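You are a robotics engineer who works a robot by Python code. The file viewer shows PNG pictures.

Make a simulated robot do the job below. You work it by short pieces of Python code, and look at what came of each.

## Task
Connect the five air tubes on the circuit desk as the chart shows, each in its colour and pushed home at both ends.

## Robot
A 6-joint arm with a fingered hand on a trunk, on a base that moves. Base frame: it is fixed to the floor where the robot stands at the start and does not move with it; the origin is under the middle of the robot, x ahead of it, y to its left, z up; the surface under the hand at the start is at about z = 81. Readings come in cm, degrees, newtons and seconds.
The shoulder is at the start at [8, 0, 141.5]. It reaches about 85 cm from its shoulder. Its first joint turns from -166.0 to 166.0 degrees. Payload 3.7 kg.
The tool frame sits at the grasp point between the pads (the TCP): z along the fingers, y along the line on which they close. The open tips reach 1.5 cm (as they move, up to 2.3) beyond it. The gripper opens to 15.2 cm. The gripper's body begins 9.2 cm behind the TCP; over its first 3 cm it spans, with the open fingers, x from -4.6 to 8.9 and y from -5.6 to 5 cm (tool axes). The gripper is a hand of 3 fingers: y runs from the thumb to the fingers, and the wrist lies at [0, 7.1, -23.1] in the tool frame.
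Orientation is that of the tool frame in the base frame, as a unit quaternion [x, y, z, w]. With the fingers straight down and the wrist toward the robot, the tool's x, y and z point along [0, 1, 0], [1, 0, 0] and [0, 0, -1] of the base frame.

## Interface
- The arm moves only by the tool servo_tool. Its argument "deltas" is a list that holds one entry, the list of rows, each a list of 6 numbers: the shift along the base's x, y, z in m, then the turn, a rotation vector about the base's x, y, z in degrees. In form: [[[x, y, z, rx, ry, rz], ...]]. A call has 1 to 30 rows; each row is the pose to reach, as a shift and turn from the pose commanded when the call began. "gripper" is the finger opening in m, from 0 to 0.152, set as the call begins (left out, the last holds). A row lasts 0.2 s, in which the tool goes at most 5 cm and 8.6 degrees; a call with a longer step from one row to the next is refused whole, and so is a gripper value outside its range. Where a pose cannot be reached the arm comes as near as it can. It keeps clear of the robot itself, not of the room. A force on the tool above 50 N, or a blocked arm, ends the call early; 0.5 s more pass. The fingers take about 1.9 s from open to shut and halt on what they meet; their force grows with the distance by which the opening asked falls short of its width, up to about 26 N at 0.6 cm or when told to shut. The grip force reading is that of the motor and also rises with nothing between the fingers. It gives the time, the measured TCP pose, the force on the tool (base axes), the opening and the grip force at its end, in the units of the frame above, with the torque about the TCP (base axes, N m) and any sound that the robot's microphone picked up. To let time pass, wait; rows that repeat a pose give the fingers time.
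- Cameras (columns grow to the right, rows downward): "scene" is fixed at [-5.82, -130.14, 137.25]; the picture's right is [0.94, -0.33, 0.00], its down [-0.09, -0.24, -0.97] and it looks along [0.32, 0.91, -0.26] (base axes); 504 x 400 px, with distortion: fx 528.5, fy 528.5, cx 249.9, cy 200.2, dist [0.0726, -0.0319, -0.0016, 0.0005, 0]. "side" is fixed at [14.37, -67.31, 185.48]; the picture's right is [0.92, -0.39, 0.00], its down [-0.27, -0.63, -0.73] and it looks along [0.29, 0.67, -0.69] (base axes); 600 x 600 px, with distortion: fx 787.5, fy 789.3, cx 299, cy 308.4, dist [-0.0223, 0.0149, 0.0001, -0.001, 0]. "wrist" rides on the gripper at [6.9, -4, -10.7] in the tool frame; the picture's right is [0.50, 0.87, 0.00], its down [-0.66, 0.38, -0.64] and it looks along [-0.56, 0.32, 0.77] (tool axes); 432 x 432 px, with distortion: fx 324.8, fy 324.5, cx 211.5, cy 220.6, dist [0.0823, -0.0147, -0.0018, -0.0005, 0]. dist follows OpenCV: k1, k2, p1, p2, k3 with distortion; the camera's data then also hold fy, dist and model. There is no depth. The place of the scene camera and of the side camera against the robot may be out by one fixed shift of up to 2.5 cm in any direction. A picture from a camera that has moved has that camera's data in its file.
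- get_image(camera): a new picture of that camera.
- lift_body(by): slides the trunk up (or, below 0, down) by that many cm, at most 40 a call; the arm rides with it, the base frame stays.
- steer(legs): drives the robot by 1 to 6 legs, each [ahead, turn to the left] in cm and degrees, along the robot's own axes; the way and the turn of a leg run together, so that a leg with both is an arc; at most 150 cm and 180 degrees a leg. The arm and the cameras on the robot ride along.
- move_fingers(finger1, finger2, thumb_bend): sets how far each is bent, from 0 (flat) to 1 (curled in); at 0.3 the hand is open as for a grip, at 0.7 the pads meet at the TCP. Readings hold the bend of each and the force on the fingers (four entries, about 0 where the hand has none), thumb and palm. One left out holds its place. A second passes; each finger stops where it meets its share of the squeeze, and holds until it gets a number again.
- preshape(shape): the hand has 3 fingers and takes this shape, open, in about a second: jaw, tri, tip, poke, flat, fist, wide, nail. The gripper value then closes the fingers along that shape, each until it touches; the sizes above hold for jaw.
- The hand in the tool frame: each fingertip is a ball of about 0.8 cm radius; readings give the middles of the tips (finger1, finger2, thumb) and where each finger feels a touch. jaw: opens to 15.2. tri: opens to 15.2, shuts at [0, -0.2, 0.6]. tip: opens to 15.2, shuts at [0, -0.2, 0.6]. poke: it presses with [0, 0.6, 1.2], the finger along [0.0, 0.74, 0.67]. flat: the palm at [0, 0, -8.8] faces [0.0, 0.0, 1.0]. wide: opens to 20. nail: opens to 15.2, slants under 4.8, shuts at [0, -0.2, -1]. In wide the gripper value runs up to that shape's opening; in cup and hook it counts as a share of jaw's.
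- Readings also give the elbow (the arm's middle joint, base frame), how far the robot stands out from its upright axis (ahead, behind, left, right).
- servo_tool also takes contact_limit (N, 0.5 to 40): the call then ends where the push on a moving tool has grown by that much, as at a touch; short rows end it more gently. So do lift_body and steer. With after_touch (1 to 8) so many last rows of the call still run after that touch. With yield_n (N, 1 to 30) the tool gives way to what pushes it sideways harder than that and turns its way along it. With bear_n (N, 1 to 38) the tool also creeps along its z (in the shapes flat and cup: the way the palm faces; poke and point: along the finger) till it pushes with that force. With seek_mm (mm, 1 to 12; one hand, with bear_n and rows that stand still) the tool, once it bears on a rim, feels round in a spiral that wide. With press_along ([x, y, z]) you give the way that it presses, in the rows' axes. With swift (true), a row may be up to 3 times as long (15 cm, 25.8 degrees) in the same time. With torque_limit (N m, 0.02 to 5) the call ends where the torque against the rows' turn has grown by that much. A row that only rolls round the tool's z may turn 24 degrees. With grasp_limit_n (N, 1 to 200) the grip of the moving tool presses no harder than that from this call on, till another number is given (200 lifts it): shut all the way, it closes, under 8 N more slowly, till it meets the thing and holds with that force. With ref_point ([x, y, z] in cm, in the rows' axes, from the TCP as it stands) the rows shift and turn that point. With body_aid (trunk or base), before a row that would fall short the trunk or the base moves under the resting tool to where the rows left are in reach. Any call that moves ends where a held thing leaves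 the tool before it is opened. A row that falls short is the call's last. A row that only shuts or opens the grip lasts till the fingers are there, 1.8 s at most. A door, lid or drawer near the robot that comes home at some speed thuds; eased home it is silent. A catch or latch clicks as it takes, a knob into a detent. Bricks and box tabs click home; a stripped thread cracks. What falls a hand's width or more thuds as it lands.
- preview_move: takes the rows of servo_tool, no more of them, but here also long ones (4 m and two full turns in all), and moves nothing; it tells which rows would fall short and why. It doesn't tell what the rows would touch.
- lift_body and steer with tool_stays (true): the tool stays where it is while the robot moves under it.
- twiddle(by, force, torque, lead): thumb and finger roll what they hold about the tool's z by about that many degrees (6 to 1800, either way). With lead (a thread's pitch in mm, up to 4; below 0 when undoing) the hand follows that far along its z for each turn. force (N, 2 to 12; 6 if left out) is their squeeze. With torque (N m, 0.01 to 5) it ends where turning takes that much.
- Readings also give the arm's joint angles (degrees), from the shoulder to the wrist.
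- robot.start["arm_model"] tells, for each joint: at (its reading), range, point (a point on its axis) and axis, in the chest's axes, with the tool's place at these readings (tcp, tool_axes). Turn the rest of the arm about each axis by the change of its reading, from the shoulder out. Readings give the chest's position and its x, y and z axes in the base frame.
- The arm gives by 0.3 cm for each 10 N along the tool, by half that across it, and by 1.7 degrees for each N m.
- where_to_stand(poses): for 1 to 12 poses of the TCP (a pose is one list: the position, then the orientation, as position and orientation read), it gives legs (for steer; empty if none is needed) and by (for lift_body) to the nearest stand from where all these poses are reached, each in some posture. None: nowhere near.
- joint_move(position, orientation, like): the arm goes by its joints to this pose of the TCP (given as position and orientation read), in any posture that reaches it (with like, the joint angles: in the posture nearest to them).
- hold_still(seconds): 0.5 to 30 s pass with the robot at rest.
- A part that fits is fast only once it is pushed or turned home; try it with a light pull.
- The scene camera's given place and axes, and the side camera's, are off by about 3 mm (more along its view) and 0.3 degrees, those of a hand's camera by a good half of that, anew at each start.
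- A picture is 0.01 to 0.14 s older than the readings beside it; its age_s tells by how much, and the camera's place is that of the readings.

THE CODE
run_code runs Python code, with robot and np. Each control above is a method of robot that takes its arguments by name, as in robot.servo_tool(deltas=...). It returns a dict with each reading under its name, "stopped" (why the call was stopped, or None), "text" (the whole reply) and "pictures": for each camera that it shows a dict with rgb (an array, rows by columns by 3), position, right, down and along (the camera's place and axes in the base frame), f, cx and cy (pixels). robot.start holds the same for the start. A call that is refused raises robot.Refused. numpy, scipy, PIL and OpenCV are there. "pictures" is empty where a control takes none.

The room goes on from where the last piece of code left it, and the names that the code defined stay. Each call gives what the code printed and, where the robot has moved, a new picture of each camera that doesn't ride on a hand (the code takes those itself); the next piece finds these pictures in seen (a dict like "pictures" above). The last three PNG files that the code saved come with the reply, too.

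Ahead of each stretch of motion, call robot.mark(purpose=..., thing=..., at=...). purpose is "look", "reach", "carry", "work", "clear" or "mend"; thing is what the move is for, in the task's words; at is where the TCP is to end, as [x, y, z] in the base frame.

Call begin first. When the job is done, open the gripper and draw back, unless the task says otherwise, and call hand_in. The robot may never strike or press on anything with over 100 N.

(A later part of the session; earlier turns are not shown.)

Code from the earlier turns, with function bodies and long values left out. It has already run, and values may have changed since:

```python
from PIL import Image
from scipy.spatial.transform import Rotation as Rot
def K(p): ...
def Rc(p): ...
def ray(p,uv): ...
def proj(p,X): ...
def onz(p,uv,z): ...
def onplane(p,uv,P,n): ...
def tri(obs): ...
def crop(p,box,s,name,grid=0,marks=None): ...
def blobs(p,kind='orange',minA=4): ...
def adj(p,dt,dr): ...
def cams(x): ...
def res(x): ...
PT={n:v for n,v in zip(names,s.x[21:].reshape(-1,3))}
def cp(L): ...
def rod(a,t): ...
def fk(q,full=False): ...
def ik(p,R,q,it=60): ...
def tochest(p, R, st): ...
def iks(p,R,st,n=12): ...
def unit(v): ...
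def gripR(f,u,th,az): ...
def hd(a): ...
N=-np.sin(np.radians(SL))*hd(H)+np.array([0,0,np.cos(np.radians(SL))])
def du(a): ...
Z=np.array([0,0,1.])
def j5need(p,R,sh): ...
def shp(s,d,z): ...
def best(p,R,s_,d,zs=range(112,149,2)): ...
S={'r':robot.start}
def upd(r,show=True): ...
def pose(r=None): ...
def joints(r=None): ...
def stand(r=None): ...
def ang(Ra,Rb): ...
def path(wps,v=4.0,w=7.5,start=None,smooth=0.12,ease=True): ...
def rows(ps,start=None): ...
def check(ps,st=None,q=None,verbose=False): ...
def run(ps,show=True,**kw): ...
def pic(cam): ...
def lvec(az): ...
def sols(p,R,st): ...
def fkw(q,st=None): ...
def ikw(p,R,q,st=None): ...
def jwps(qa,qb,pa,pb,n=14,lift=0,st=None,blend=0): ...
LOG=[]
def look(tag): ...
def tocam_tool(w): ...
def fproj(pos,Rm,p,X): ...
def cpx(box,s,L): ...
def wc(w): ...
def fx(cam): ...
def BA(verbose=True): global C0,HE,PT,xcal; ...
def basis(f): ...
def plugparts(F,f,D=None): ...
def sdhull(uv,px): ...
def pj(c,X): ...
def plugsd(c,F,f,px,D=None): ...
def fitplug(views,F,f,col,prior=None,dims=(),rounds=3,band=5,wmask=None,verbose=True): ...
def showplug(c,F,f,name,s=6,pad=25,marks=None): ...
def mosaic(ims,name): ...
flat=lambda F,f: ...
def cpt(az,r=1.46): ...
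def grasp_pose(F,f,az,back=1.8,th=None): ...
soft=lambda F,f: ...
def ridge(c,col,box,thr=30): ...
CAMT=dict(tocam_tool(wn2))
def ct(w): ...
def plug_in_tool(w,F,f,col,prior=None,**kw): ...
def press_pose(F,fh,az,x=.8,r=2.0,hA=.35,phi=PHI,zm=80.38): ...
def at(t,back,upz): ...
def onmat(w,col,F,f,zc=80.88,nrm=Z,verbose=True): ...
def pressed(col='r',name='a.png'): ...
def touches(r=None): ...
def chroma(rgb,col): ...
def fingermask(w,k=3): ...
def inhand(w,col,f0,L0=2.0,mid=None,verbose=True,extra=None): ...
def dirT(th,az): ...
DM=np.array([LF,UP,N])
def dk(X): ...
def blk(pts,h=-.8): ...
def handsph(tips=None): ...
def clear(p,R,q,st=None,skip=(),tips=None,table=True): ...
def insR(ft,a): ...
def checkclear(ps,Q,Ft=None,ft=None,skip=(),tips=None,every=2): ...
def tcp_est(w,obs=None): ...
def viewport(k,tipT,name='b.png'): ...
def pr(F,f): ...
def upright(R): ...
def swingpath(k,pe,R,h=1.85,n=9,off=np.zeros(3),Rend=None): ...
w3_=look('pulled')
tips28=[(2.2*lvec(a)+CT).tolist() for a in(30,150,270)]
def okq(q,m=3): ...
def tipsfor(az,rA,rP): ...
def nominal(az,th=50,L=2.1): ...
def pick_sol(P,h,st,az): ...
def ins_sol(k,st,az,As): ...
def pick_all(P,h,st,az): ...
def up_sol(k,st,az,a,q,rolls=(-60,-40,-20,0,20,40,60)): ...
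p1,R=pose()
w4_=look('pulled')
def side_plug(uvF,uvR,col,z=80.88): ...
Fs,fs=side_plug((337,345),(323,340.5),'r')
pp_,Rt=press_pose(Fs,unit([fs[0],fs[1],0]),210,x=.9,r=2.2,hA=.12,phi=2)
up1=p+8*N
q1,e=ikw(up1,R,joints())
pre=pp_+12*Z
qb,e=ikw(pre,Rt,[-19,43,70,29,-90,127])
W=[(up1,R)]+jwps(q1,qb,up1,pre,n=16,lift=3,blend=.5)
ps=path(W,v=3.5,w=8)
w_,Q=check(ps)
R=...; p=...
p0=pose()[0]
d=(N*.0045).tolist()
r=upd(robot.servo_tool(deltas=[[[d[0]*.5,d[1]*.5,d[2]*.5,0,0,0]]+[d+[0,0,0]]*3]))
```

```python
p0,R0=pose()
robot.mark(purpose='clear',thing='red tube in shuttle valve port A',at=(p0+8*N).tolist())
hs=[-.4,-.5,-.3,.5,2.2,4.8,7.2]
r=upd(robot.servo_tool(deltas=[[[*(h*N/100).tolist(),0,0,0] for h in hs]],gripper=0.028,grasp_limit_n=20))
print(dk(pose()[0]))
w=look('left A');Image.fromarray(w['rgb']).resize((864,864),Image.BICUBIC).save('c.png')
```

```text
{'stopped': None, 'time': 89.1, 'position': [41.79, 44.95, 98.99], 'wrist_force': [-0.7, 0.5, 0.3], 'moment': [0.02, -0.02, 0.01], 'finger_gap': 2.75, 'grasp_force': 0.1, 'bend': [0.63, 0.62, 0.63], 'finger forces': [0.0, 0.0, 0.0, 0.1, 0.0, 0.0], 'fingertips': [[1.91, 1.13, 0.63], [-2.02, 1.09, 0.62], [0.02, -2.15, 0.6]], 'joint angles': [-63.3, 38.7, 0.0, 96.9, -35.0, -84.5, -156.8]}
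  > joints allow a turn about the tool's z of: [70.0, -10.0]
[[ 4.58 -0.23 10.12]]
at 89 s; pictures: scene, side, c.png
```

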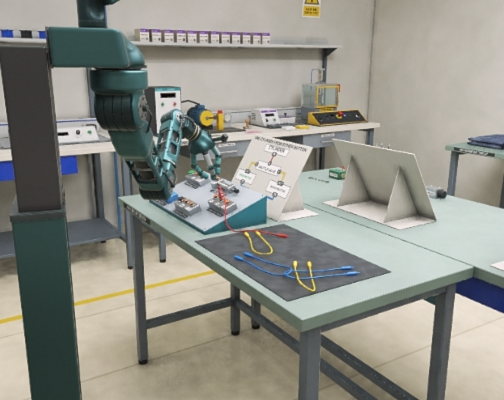

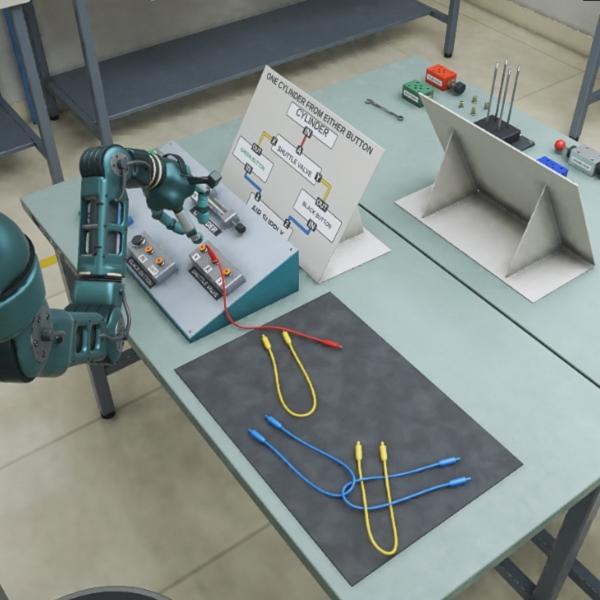

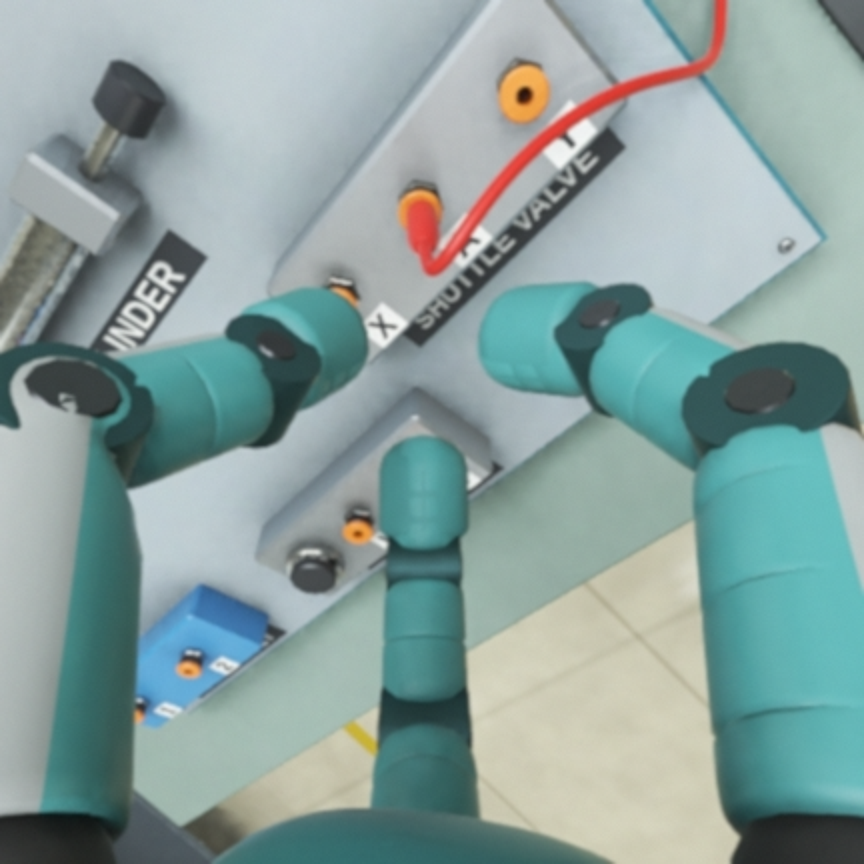

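```python
sd_=fx('side')
Fs2,fs2=fitplug([sd_],Fs,hd(-46),'r',lambda F,f:np.array([f[2]/.002,(F[2]-80.88)/.01]))
print(Fs,pp_,pre)
pp_,Rt=press_pose(Fs2,fs2,210,x=.9,r=2.2,hA=.12,phi=2)
pre=pp_+12*Z
qb,e=ikw(pre,Rt,np.array([-19,50,71,30,-94,134.]));print(qb,e)
W=jwps(joints(),qb,pose()[0],pre,n=16,lift=2)
ps=path(W,v=4,w=8)
wv,Q=check(ps);checkclear(ps,Q,tips=tips28,every=1)
st2=(5.1,14.1,70,126.4)
print(pick_sol(Fs2-1.2*fs2,np.degrees(np.arctan2(fs2[1],fs2[0])),st2,210))
print(ins_sol('Cyl',st2,210,[240,255,270,285,300]))
```

```text
F [61.22 22.69 80.88] f [ 69.05 -72.33  -0.01] head -46.3 rms 0.49 {}
[61.24 22.7  80.88] [60.32 23.65 82.05] [60.32 23.65 94.05]
[-19.26  49.97  70.19  29.93 -93.29 134.  ] 0.004839870794812418
rows 43 worst 0.0 maxstep 7.0 min [ -63.   39.   70.  -35.  -93. -157.] max [-19.  50.  97.  30. -84. 134.] end [-19.  50.  70.  30. -93. 134.]
clear [((5.3, 'A', 0), 2), ((5.3, 'A', 0), 3), ((5.5, 'A', 0), 1), ((5.5, 'A', 0), 4)]
[([75, 38, 67, 38, -93, 107], (10.6, 'box5'))]
[(240, [26, 12, 101, -21, -20, -126], (0.7, 'box4')), (240, [26, 12, 101, 159, 20, 54], (0.7, 'box4')), (255, [33, 16, 98, -146, 27, 0], (0.7, 'box4')), (270, [39, 23, 91, -124, 43, -22], (0.7, 'box4')), (270, [39, 23, 91, 56, -43, 158], (0.7, 'box4')), (285, [42, 32, 80, 66, -58, 146], (0.7, 'box4')), (300, [43, 43, 63, 71, -71, 135], (0.7, 'box4'))]
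at 89 s; pictures: none, as the robot has not moved
```

```python
for a,q in [(270,[39,23,91,56,-43,158]),(285,[42,32,80,66,-58,146]),(300,[43,43,63,71,-71,135])]: print(a,up_sol('Cyl',st2,210,a,q))
robot.mark(purpose='reach',thing='red tube, free plug',at=pp_.tolist())
r=run(ps)
w=look('over red 2');Image.fromarray(w['rgb']).resize((864,864),Image.BICUBIC).save('c.png')
```

```text
270 [20, 40, 60]
285 [0, 20, 40, 60]
300 [0, 20, 40, 60]
{'stopped': None, 'time': 98.6, 'position': [60.67, 23.51, 93.92], 'wrist_force': [1.0, 0.4, -0.3], 'moment': [0.03, 0.02, 0.0], 'finger_gap': 2.74, 'grasp_force': 0.0, 'bend': [0.63, 0.62, 0.63], 'finger forces': [0.0, 0.0, 0.1, 0.1, 0.0, 0.1], 'fingertips': [[1.91, 1.13, 0.63], [-2.02, 1.09, 0.62], [0.02, -2.15, 0.6]], 'joint angles': [-19.1, 50.5, 0.0, 68.7, 30.0, -92.6, 133.3]}
  > joints allow a turn about the tool's z of: [40.0, -60.0]
at 99 s; pictures: scene, side, c.png
```

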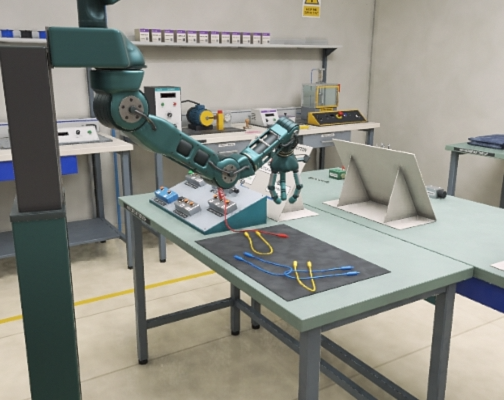

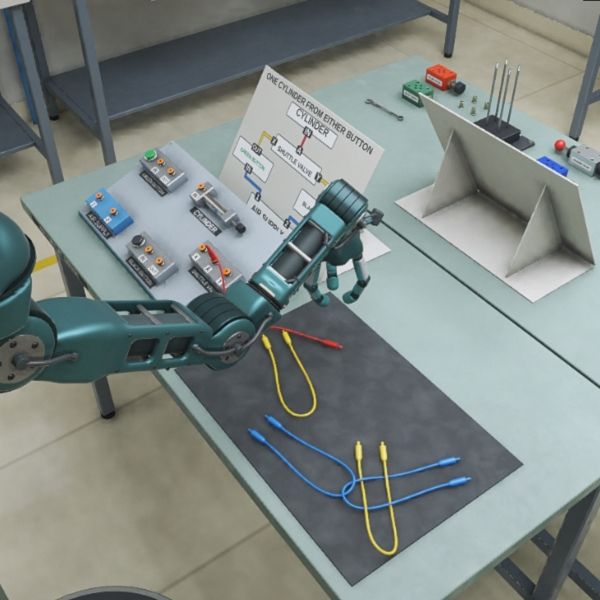

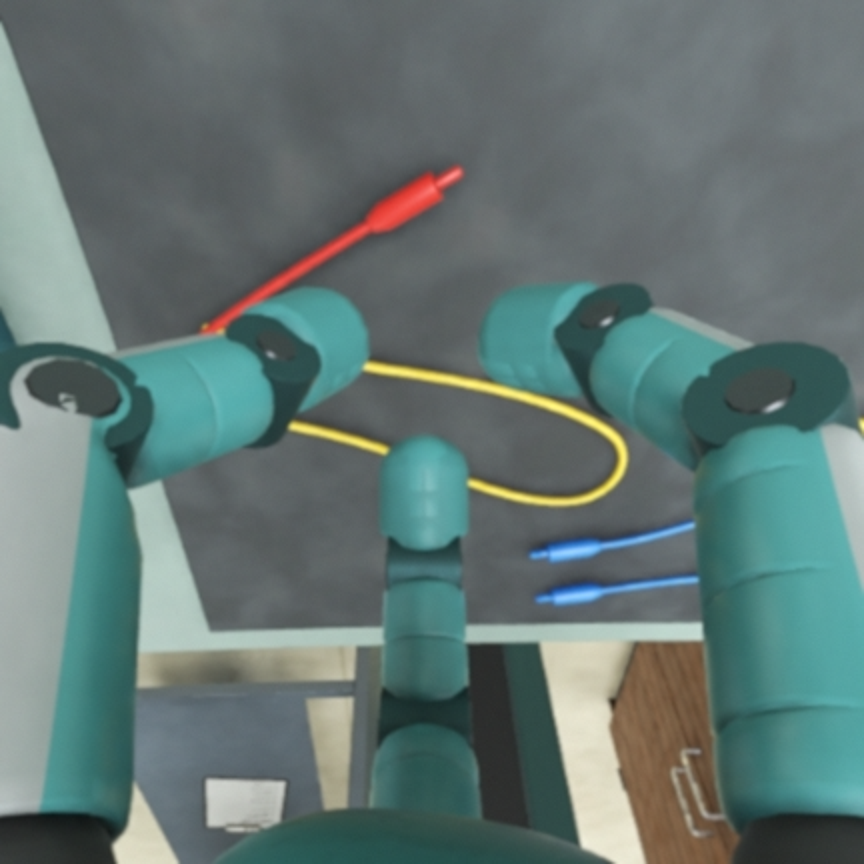

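```python
w0=w
F_,f_,_,_=onmat(w0,'r',Fs2,fs2)
robot.mark(purpose='reach',thing='red tube, free plug',at=pp_.tolist())
r=upd(robot.steer(legs=[[0,70],[15,0]],tool_stays=True))
print(r['text'])
w=look('over red 2 st2');Image.fromarray(w['rgb']).resize((864,864),Image.BICUBIC).save('c.png')
```

```text
F [61.87 23.04 83.31] head -43.2 pitch 11.0
{'stopped': None, 'time': 112.0, 'position': [60.76, 23.89, 93.98], 'wrist_force': [-0.5, -0.6, -0.1], 'moment': [0.0, 0.02, 0.03], 'finger_gap': 2.74, 'grasp_force': 0.1, 'bend': [0.63, 0.62, 0.63], 'finger forces': [0.1, 0.0, 0.0, 0.0, 0.0, 0.1], 'fingertips': [[1.91, 1.13, 0.63], [-2.02, 1.09, 0.62], [0.02, -2.15, 0.6]], 'joint angles': [74.3, 45.4, 0.0, 79.5, 40.3, -108.9, 119.9]}
time: 112.0
position: [60.76, 23.89, 93.98]
orientation: [0.99, -0.141, 0.013, 0.011]
wrist_force: [-0.5, -0.6, -0.1]
moment: [0.0, 0.02, 0.03]
finger_gap: 2.74
grasp_force: 0.1
shape: jaw
bend: [0.63, 0.62, 0.63]
finger forces: [0.1, 0.0, 0.0, 0.0, 0.0, 0.1]
fingertips: [[1.91, 1.13, 0.63], [-2.02, 1.09, 0.62], [0.02, -2.15, 0.6]]
joint angles: [74.3, 45.4, 0.0, 79.5, 40.3, -108.9, 119.9]
elbow: [34.6, 19.67, 104.85]
trunk travel left (down, up): [-62.5, 21.5]
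robot x, y, heading: [4.99, 14.14, 69.6]
stands out: [35.1, 26.8, 30.4, 57.4]
chest position: [5.35, 14.32, 126.49]
chest axes: [[0.3493, 0.937, 0.0001], [-0.937, 0.3493, 0.0001], [0.0001, -0.0002, 1.0]]
at 112 s; pictures: scene, side, c.png
```

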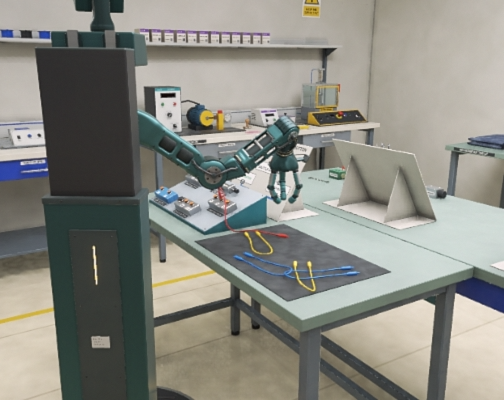

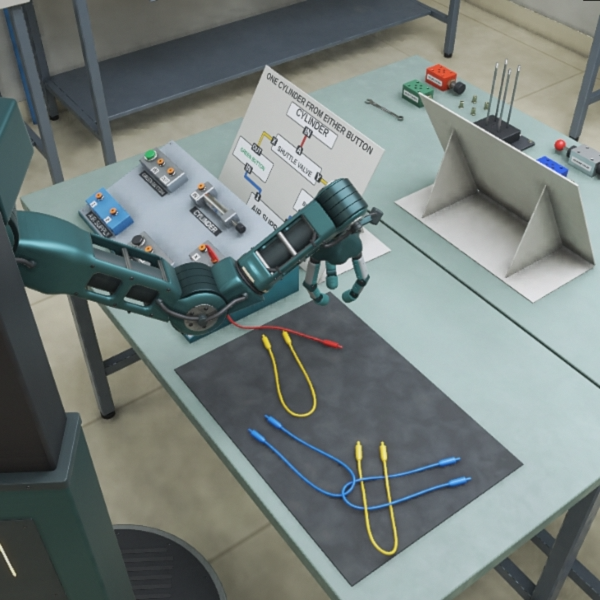

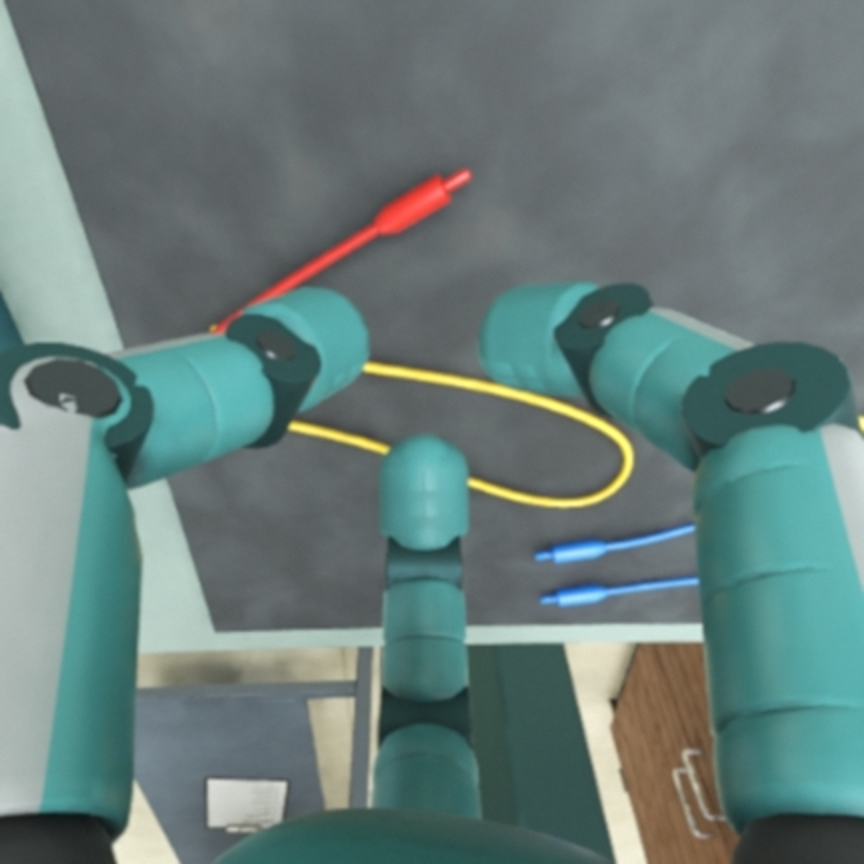

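```python
def flatfit(c,col,F,f,z=80.88,mask=None,verbose=True):
    "plug lying flat: fit x, y, heading only"
    F=np.array(F,float);F[2]=z;f=unit(np.r_[f[:2],0])
    return fitplug([c],F,f,col,lambda F,f:np.r_[[f[2]/.01]*8,[(F[2]-z)/.01]*8],wmask=[mask],verbose=verbose)
for ww in (w0,w): flatfit(wc(ww),'r',Fs2,fs2,mask=fingermask(ww))
print(w0['tcp'][0],tcp_est(w0),w['tcp'][0],tcp_est(w))
F_,f_=flatfit(wc(w),'r',Fs2,fs2,mask=fingermask(w));showplug(wc(w),F_,f_,'a.png')
```

```text
F [61.17 22.73 80.88] f [ 68.43 -72.92  -0.21] head -46.8 rms 0.58 {}
F [61.09 22.63 80.88] f [ 68.57 -72.79  -0.2 ] head -46.7 rms 0.58 {}
[60.67 23.51 93.92] [60.65 23.55 93.98] [60.76 23.89 93.98] [60.66 23.83 93.96]
F [61.09 22.63 80.88] f [ 68.57 -72.79  -0.2 ] head -46.7 rms 0.58 {}
at 112 s; pictures: a.png
```

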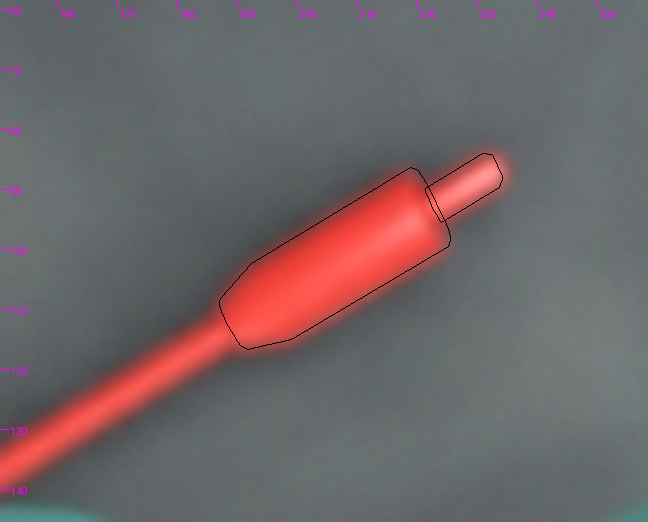

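```python
Fm=(Fs2+F_)/2;fm=hd(-46.6)
pp_,Rt=press_pose(Fm,fm,210,x=.9,r=2.2,hA=.12,phi=2)
ps=path([(pp_+2.4*Z,Rt)],v=3,w=6,start=(tcp_est(w),pose()[1]))
check(ps)
r=upd(robot.servo_tool(deltas=[rows(ps,(tcp_est(w),pose()[1]))]))
w=look('hover red 2');print(pp_+2.4*Z,tcp_est(w))
F_,f_=flatfit(wc(w),'r',Fm,fm,mask=fingermask(w));im=showplug(wc(w),F_,f_,None,6,40);im.save('a.png')
F2_,f2_,Ft,ft=onmat(w,'r',F_,f_)
```

```text
rows 6 worst 0.01 maxstep 3.0 min [  74.   38.   72.   38. -109.  110.] max [ 75.  45.  80.  40. -97. 120.] end [ 75.  38.  72.  38. -97. 110.]
{'stopped': None, 'time': 113.6, 'position': [60.26, 23.39, 84.44], 'wrist_force': [-0.6, -0.3, 1.2], 'moment': [0.02, 0.02, 0.02], 'finger_gap': 2.74, 'grasp_force': 0.1, 'bend': [0.63, 0.62, 0.63], 'finger forces': [0.0, 0.0, 0.0, 0.0, 0.0, 0.1], 'fingertips': [[1.91, 1.13, 0.63], [-2.02, 1.09, 0.62], [0.02, -2.15, 0.6]], 'joint angles': [74.7, 38.6, 0.0, 71.4, 38.0, -97.4, 110.4]}
  > joints allow a turn about the tool's z of: [60.0, -40.0]
[60.25 23.62 84.45] [60.2  23.51 84.46]
F [61.1  22.79 80.88] f [ 68.98 -72.4   -0.49] head -46.4 rms 0.53 {}
F [61.82 22.88 82.19] head -42.9 pitch 7.6
at 114 s; pictures: scene, side, a.png
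```

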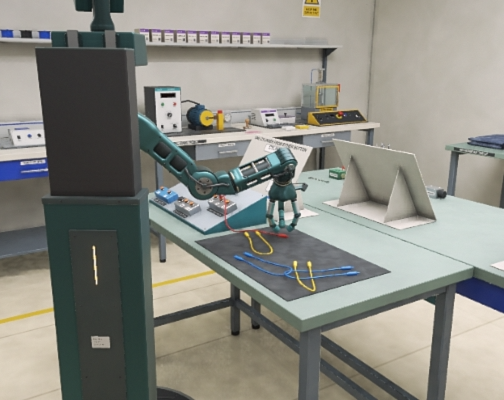

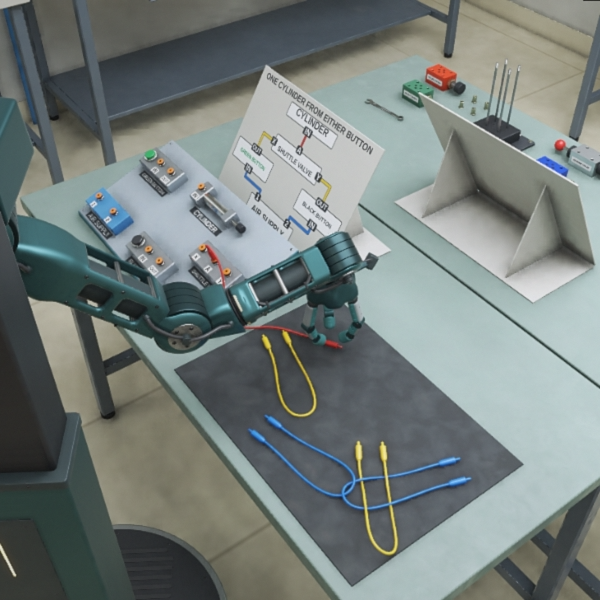

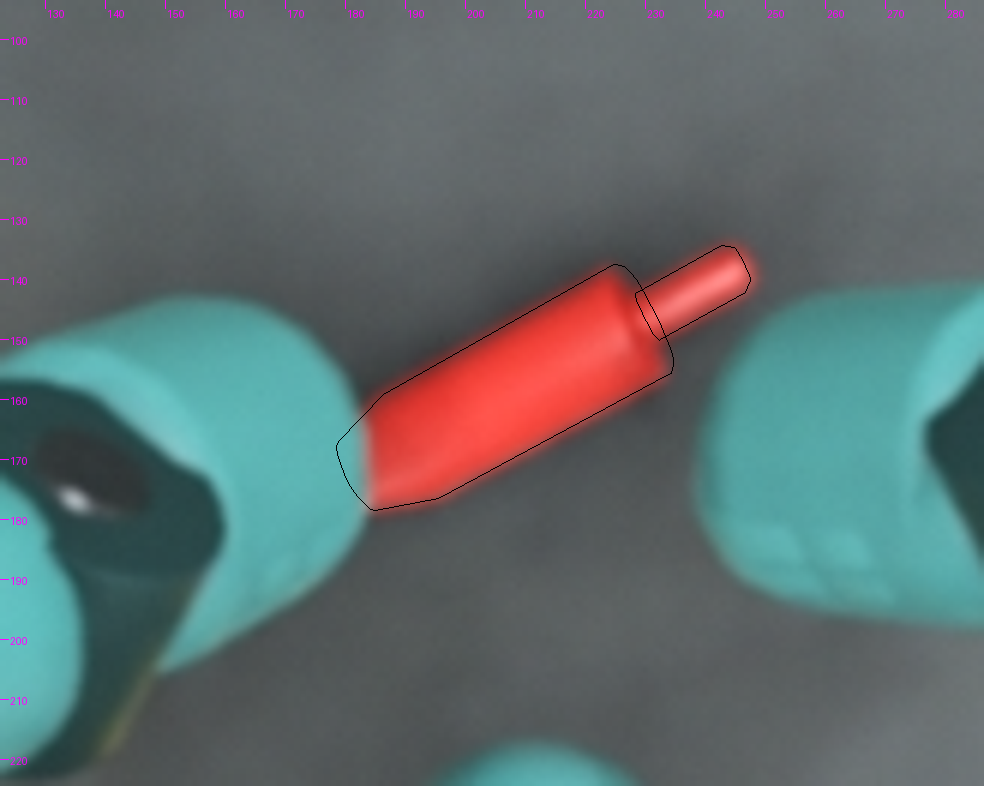

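```python
def best(w):
    "tool pose from both readings"
    p,R=w['tcp'];Rcam=Rc(w).T@Rc(CAMT);Rm=Rot.from_matrix([R,Rcam]).mean().as_matrix();return tcp_est(w),Rm
def wcam(w,pe,R):
    c=ct(w);q=dict(c);q['position']=pe+R@np.array(c['position'])
    for k in('right','down','along'): q[k]=R@np.array(c[k])
    return q
def aim(w,col,F,f,az,z=80.88,x=.9,name='a.png'):
    pe,R=best(w);c=wcam(w,pe,R);F,f=flatfit(c,col,F,f,z,fingermask(w));f=unit(np.r_[f[:2],0])
    pp,Rt=press_pose(F,f,az,x=x,r=2.2,hA=.12,phi=2,zm=z-.5);print('shift',pp-pe,'turn',np.degrees(Rot.from_matrix(Rt@R.T).as_rotvec()))
    if name: showplug(c,F,f,name,5,50)
    return F,f,pp,Rt,(pe,R)
def pressed(az,col='r',name='a.png'):
    w=look('nose pressed');c=ct(w);p,R=pose();up=R.T@Z;fT=unit(-lvec(az)-(-lvec(az)@up)*up);hm=np.array(w['tips'])[2]@up-1.0
    Ft,ft=fitplug([c],cpt(az,2)+2*fT-.5*up,unit(fT-.3*up),col,lambda F,f:np.array([(F@up-hm-.48)/.05]*6),wmask=[fingermask(w)],verbose=False)
    print(Ft,'pitch %.1f yaw %.1f'%(np.degrees(np.arcsin(ft@up)),np.degrees(np.arcsin(ft@np.cross(up,fT)))))
    for t in np.array(w['tips']):
        d=t-Ft;print('  ahead %.2f left %.2f h %.2f'%(d@fT,d@np.cross(up,fT),t@up-hm))
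    showplug(c,Ft,ft,name,6,30);return Ft,ft
def descend(pp,Rt,st):
    h0=st[0][2]-pp[2]
    ps=[(pp+h*Z,Rt) for h in([(h0+1)/2] if h0>2 else [])+[1.0,.6,.3,.1,-.1,-.3,-.45]]
    return upd(robot.servo_tool(deltas=[rows(ps,st)],contact_limit=3))
F_,f_,pp_,Rt,st_=aim(w,'r',F_,f_,210,name=None)
assert np.linalg.norm((pp_-st_[0])[:2])<.5
r=descend(pp_,Rt,st_)
pressed(210)
```

```text
F [61.18 22.7  80.88] f [ 69.06 -72.32  -0.48] head -46.3 rms 0.53 {}
shift [ 0.07  0.14 -2.41] turn [ 0.08 -0.32  0.41]
{'stopped': "stopped in row 8: the force on the tool changed by as much as was asked; the commanded pose now lies on the row's line, as far along as the tool got", 'time': 115.8, 'position': [60.29, 23.59, 82.24], 'wrist_force': [0.0, 0.0, 1.0], 'moment': [-0.03, -0.03, -0.02], 'finger_gap': 2.68, 'grasp_force': 0.0, 'bend': [0.62, 0.62, 0.63], 'finger forces': [1.1, 0.1, 0.0, 0.1, 0.0, 0.0], 'fingertips': [[2.03, 1.03, 0.64], [-2.02, 1.09, 0.62], [0.02, -2.15, 0.6]], 'joint angles': [74.6, 37.4, 0.0, 68.6, 38.2, -94.0, 107.3]}
  > touch: [[1.84, 1.08, 1.62], -, -]
  > joints allow a turn about the tool's z of: [60.0, -60.0]
  > stopped in row 8: the force on the tool changed by as much as was asked; the commanded pose now lies on the row's line, as far along as the tool got
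[1.33 0.54 0.97] pitch -40.0 yaw -11.8
  ahead 0.84 left -0.08 h 1.07
  ahead -2.63 left -2.16 h 0.95
  ahead -2.49 left 1.67 h 1.00
at 116 s; pictures: scene, side, a.png
```

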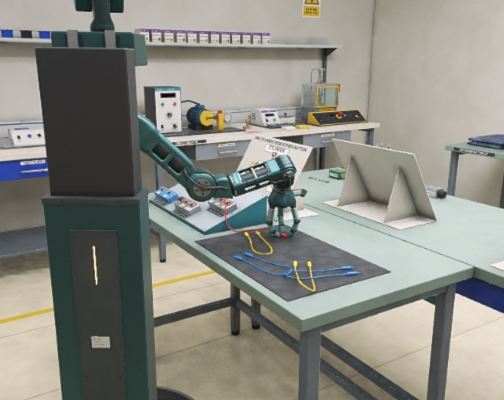

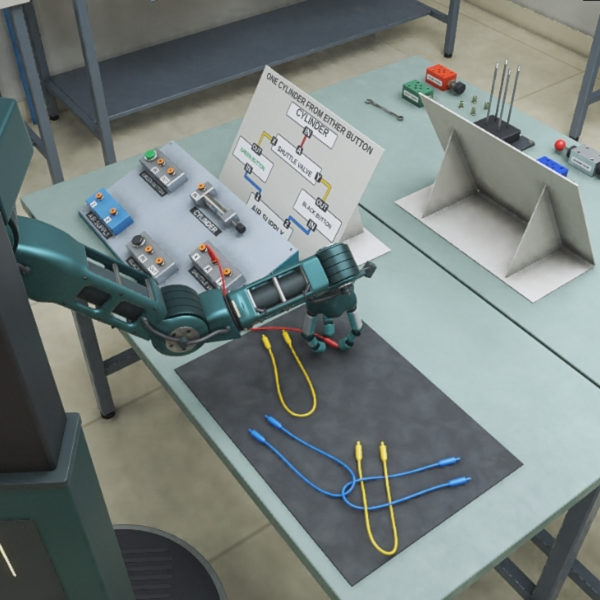

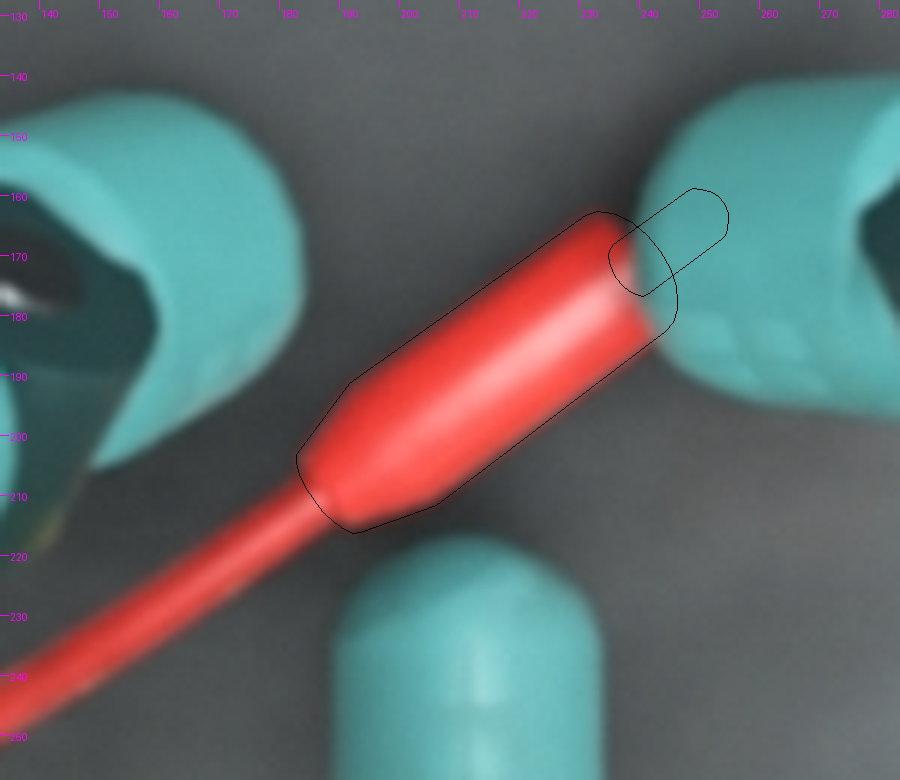

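```python
w=LOG[-1];pe,R=best(w);c=wcam(w,pe,R);sd_=fx('side')
for pit in (0,10,20,30):
    f0=unit(f_*np.cos(np.radians(pit))-Z*np.sin(np.radians(pit)))
    Fx,fx_=fitplug([c],F_,f0,'r',lambda F,f:np.r_[[(F[2]-80.87)/.02]*8,[(f[2]-f0[2])/.01]*8],wmask=[fingermask(w)])
Fx,fx_=fitplug([c,sd_],F_,unit(f_-.3*Z),'r',lambda F,f:np.r_[[(F[2]-80.87)/.05]*4],wmask=[fingermask(w),fingermask(sd_,1)])
print(np.degrees(np.arcsin(fx_[2])),pe)
mosaic([showplug(c,Fx,fx_,None,5,20),showplug(sd_,Fx,fx_,None,16,10)],'a.png')
print([ (i,l['tag']) for i,l in enumerate(LOG)][-30:])
```

```text
F [61.09 22.74 80.93] f [ 80.57 -59.11  -3.88] head -36.3 rms 0.93 {}
F [61.21 22.64 80.93] f [ 74.38 -64.28 -18.32] head -40.8 rms 0.82 {}
F [61.24 22.59 80.92] f [ 64.14 -68.15 -35.24] head -46.7 rms 0.72 {}
F [61.21 22.6  80.9 ] f [ 51.88 -68.96 -50.52] head -53.0 rms 0.64 {}
F [61.24 22.6  80.92] f [ 60.66 -68.65 -40.1 ] head -48.5 rms 0.74 {}
-23.638691507456933 [60.25 23.62 82.23]
[(22, 'held'), (23, 'recentred'), (24, 'above'), (25, 'nose pressed'), (26, 'pinched'), (27, 'lifted'), (28, 'swung'), (29, 'swung'), (30, 'swung'), (31, 'swung'), (32, 'after pop'), (33, 'above'), (34, 'nose pressed'), (35, 'pinched'), (36, 'swung'), (37, 'firm'), (38, 'hover A'), (39, 'at A'), (40, 'at A'), (41, 'tripod A'), (42, 'tripod closed'), (43, 'pushed'), (44, 'pushed'), (45, 'pulled'), (46, 'pulled'), (47, 'left A'), (48, 'over red 2'), (49, 'over red 2 st2'), (50, 'hover red 2'), (51, 'nose pressed')]
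at 116 s; pictures: a.png
```

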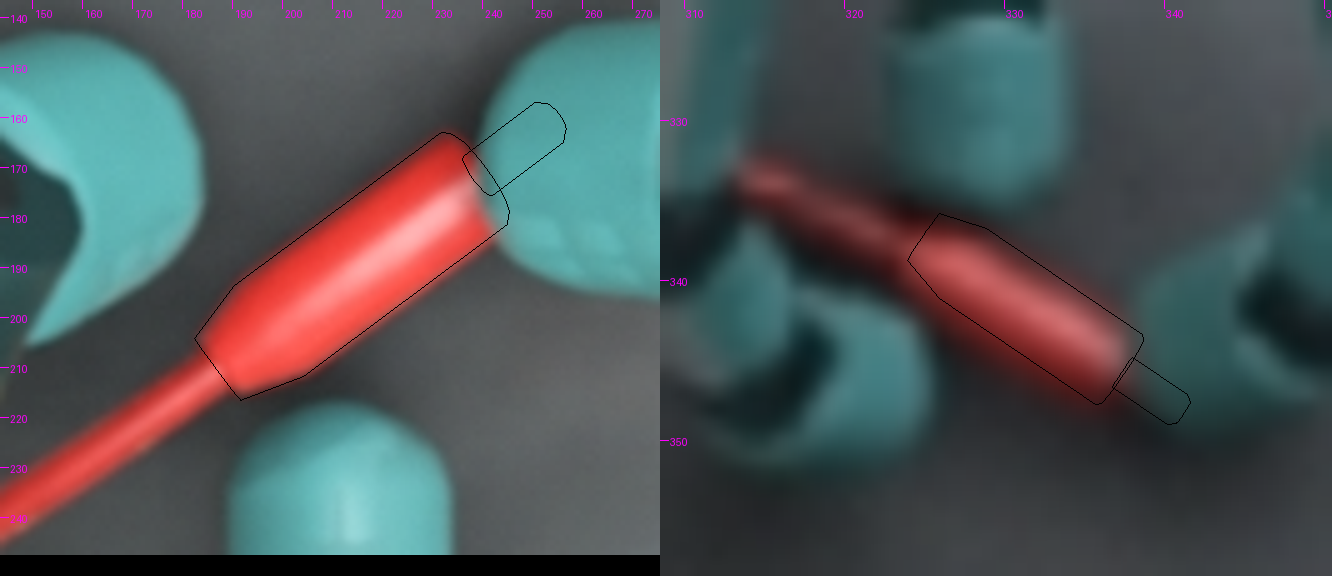

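```python
r=upd(robot.move_fingers(finger2=.73,thumb_bend=.68))
w=look('pinched');im1=crop(w,(150,120,290,260),5,None,10)
ff=r['finger forces'];print(ff)
if ff[1]>2 and ff[4]>2:
    robot.mark(purpose='carry',thing='red tube, free plug',at=(PT['Cyl']+2*N).tolist())
    r=upd(robot.servo_tool(deltas=[[[0,0,h/100,0,0,0] for h in(.4,1.2,2.0,2.5)]]))
    w=look('lifted');im2=crop(w,(150,120,290,260),5,None,10);mosaic([im1,im2],'a.png')
else: im1.save('a.png')
```

```text
{'stopped': None, 'time': 117.5, 'position': [60.27, 23.61, 82.27], 'wrist_force': [-0.5, 0.3, 1.2], 'moment': [0.0, 0.01, 0.04], 'finger_gap': 1.67, 'grasp_force': 8.8, 'bend': [0.62, 0.69, 0.68], 'finger forces': [1.6, 8.5, 0.0, 0.1, 8.3, 0.0], 'fingertips': [[1.99, 1.13, 0.69], [-1.01, 0.62, 0.63], [0.02, -1.35, 0.66]], 'joint angles': [74.6, 37.5, 0.0, 68.6, 38.2, -94.0, 107.3]}
  > mean force: [-0.03, 0.1, 1.65]
  > touch: [[1.77, 1.06, 1.57], [-0.66, 0.09, 0.67], [-0.15, -0.75, 0.74]]
[1.6, 8.5, 0.0, 0.1, 8.3, 0.0]
{'stopped': None, 'time': 118.8, 'position': [60.3, 23.74, 84.53], 'wrist_force': [-0.2, 0.0, -0.3], 'moment': [0.0, 0.04, 0.0], 'finger_gap': 1.73, 'grasp_force': 10.1, 'bend': [0.62, 0.7, 0.68], 'finger forces': [0.1, 9.7, 0.0, 0.1, 10.2, 0.1], 'fingertips': [[1.99, 1.13, 0.69], [-0.79, 0.47, 0.44], [0.02, -1.41, 0.72]], 'joint angles': [74.5, 38.4, 0.0, 71.8, 38.5, -97.2, 110.0]}
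  > touch: [-, [-0.47, -0.06, 0.6], [-0.19, -0.93, 0.66]]
  > joints allow a turn about the tool's z of: [60.0, -40.0]
at 119 s; pictures: scene, side, a.png
```

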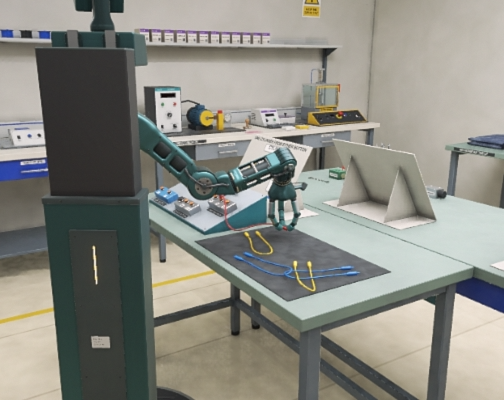

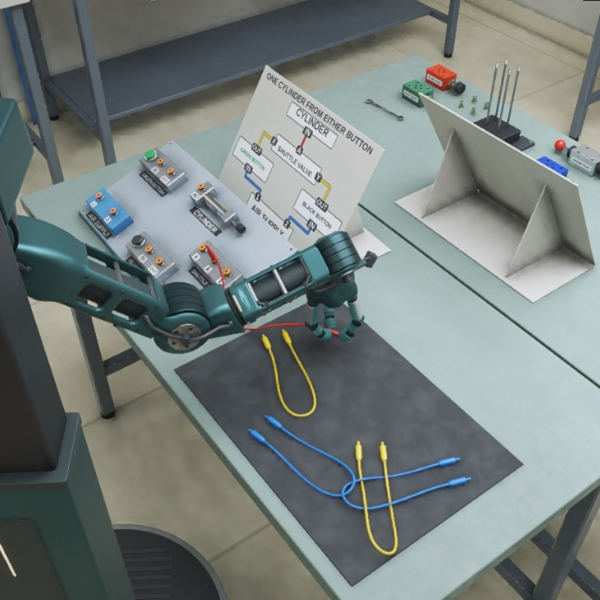

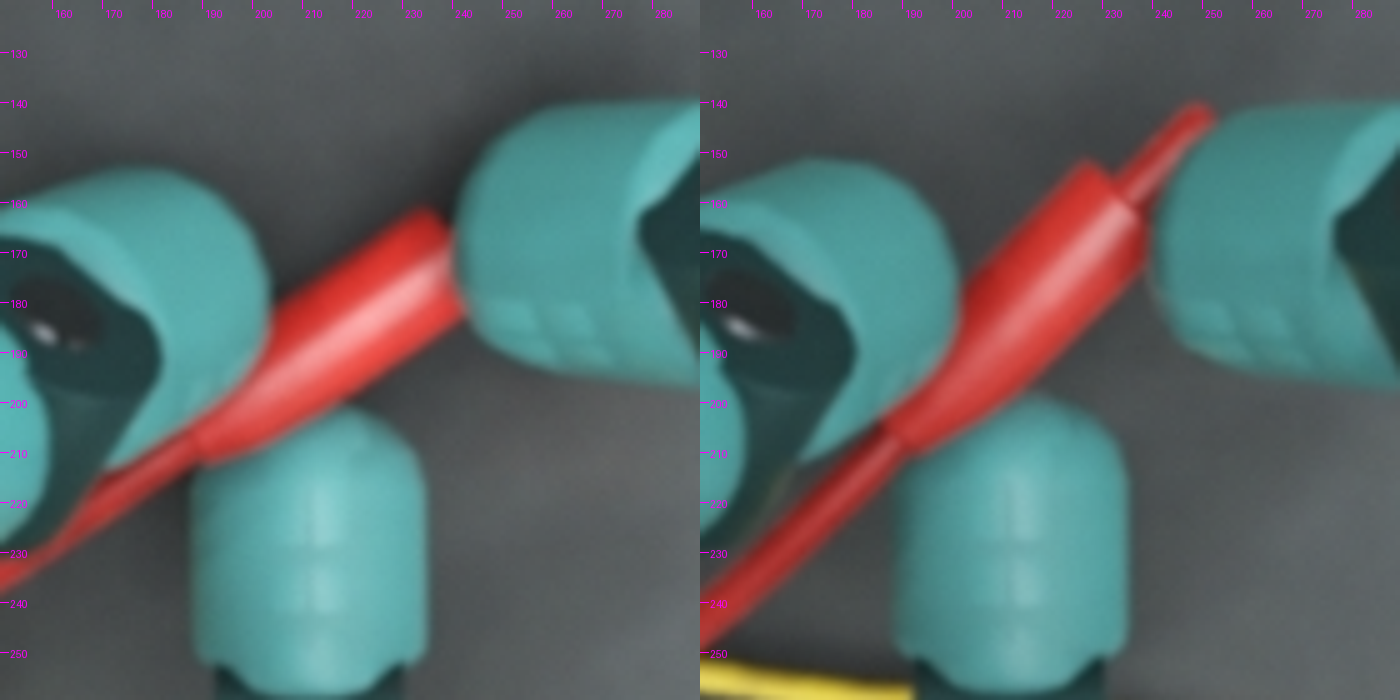

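```python
def midt(az,r=None):
    t=touches(r);i=0 if az==330 else 1
    return (np.array(t[i])+np.array(t[2]))/2
w=LOG[-1]
Ft,ft=inhand(w,'r',dirT(65,30),2.0,midt(210))
showplug(ct(w),Ft,ft,'a.png',6,30)
for i in (35,36,37):
    print(LOG[i]['tag'],LOG[i]['tips'])
mosaic([crop(LOG[i],(150,120,290,260),3.3,None,10) for i in(35,36,37)],'b.png')
```

```text
F [1.92 0.01 0.75] tip [2.69 0.25 1.02] theta 70.8 az 17.5 L 2.21 off [-0.26  0.12  0.61]
pinched [[1.15, 0.56, 0.61], [-1.93, 1.05, 0.58], [0.02, -1.28, 0.77]]
swung [[1.07, 0.61, 0.54], [-1.21, 0.75, 0.76], [-0.02, -1.52, 0.7]]
firm [[1.07, 0.61, 0.54], [-1.21, 0.75, 0.76], [-0.01, -1.28, 0.61]]
at 119 s; pictures: a.png, b.png
```

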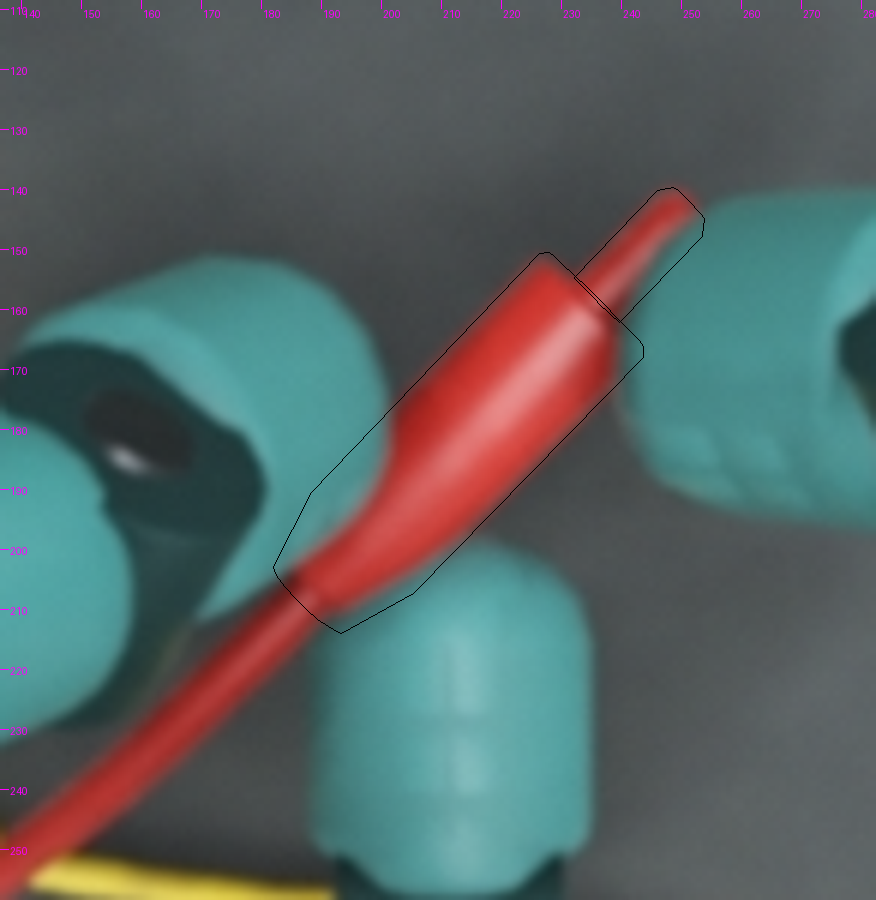

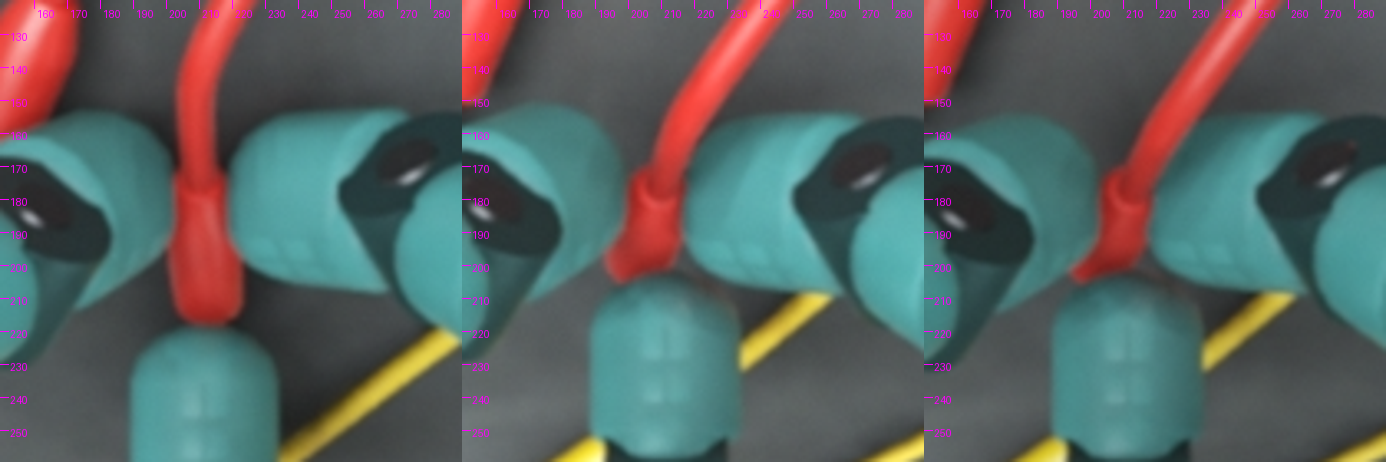

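```python
def tcam(c,pe,R):
    "fixed camera in the tool frame"
    q=dict(c);q['position']=R.T@(np.array(c['position'])-pe)
    for k in('right','down','along'): q[k]=R.T@np.array(c[k])
    return q
def inhand(w,col,f0,L0=2.0,mid=None,verbose=True,side=None,sL=.3,name=None):
    def pr(F,f):
        d=mid-F;e=d-(d@f)*f;return np.r_[np.tile(e/.1,20),(-d@f-L0)/sL]
    V=[ct(w)];M=[fingermask(w,5)]
    if side is not None: V.append(tcam(side,*best(w)));M.append(fingermask(side,1))
    F,f=fitplug(V,mid+L0*unit(f0),f0,col,pr,wmask=M,verbose=False,band=4)
    d=mid-F
    if verbose: print('F',F,'tip',F+.85*f,'theta %.1f az %.1f'%(np.degrees(np.arccos(f[2])),np.degrees(np.arctan2(f[1],f[0]))),'L %.2f'%(-d@f),'off',d-(d@f)*f)
    if name: mosaic([showplug(V[0],F,f,None,5,25)]+([showplug(V[1],F,f,None,16,10)] if side is not None else []),name)
    return F,f
print(midt(210))
Ft,ft=inhand(w,'r',dirT(65,30),2.0,midt(210))
Ft,ft=inhand(w,'r',dirT(65,30),2.0,midt(210),side=fx('side'),name='a.png')
```

```text
[-0.33 -0.49  0.63]
F [ 1.95 -0.06  0.56] tip [2.79 0.07 0.56] theta 89.7 az 9.3 L 2.32 off [ 0.01 -0.05  0.08]
F [1.78 0.11 1.06] tip [2.59 0.31 1.24] theta 78.2 az 13.8 L 2.23 off [ 0.02 -0.09  0.02]
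at 119 s; pictures: a.png
```

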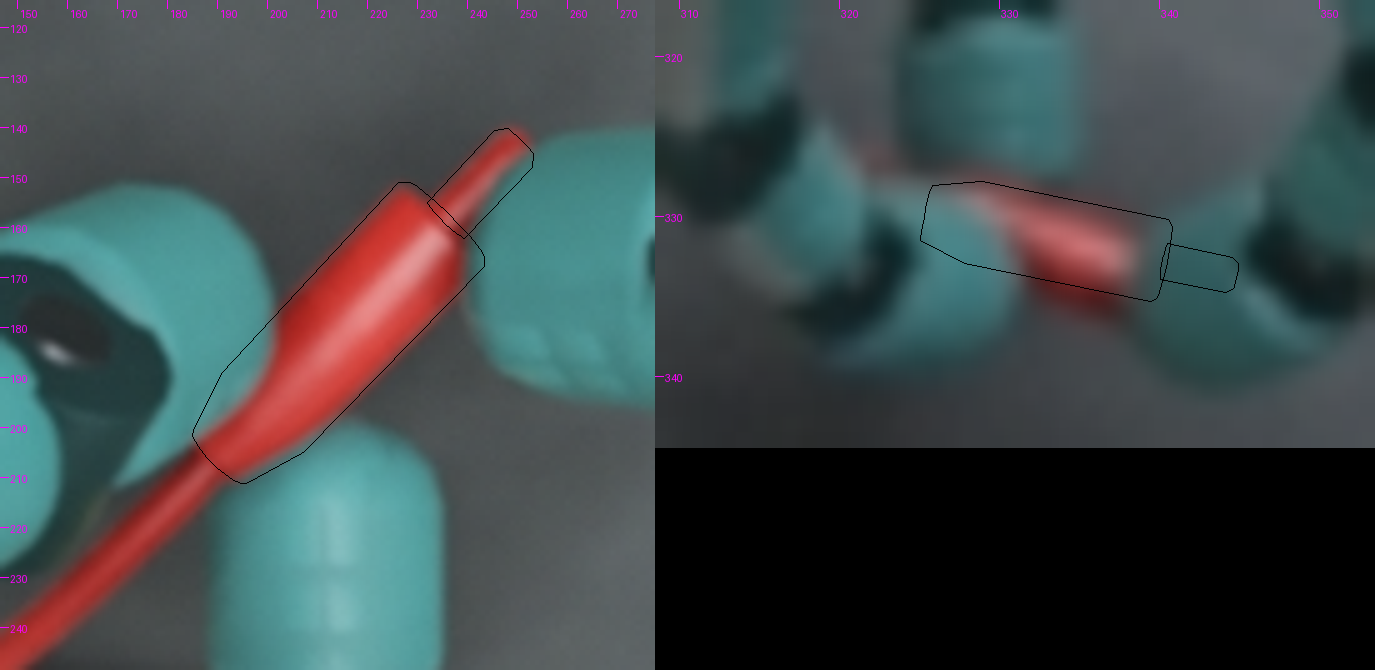

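```python
r=upd(robot.move_fingers(finger1=.685))
w=look('swung')
try:
    Ft,ft=inhand(w,'r',dirT(50,15),2.2,midt(210),name=None)
    mosaic([showplug(ct(w),Ft,ft,None,5,35),crop(fx('side'),(310,315,355,350),16,None,10,marks=pj(fx('side'),best(w)[0]+np.array([Ft,Ft+.85*ft,Ft-2.8*ft])@best(w)[1].T))],'a.png')
except Exception as e:
    print(e);crop(w,(150,120,290,260),5,'a.png',10)
```

```text
{'stopped': None, 'time': 120.0, 'position': [60.32, 23.74, 84.54], 'wrist_force': [-0.1, 0.6, -0.1], 'moment': [-0.01, 0.0, 0.01], 'finger_gap': 1.27, 'grasp_force': 6.9, 'bend': [0.65, 0.71, 0.67], 'finger forces': [1.5, 5.7, 0.0, 0.1, 6.4, 0.0], 'fingertips': [[1.43, 0.83, 0.77], [-0.7, 0.39, 0.39], [0.02, -1.55, 0.75]], 'joint angles': [74.5, 38.4, 0.0, 71.8, 38.4, -97.2, 110.0]}
  > mean force: [-0.17, -0.12, -0.02]
  > touch: [[1.46, 0.33, 1.42], [-0.56, -0.11, 0.59], [-0.11, -0.96, 0.69]]
F [ 1.94 -0.35  0.89] tip [ 2.78 -0.27  0.99] theta 82.7 az 5.6 L 2.30 off [-0.01  0.04  0.04]
at 120 s; pictures: scene, side, a.png
```

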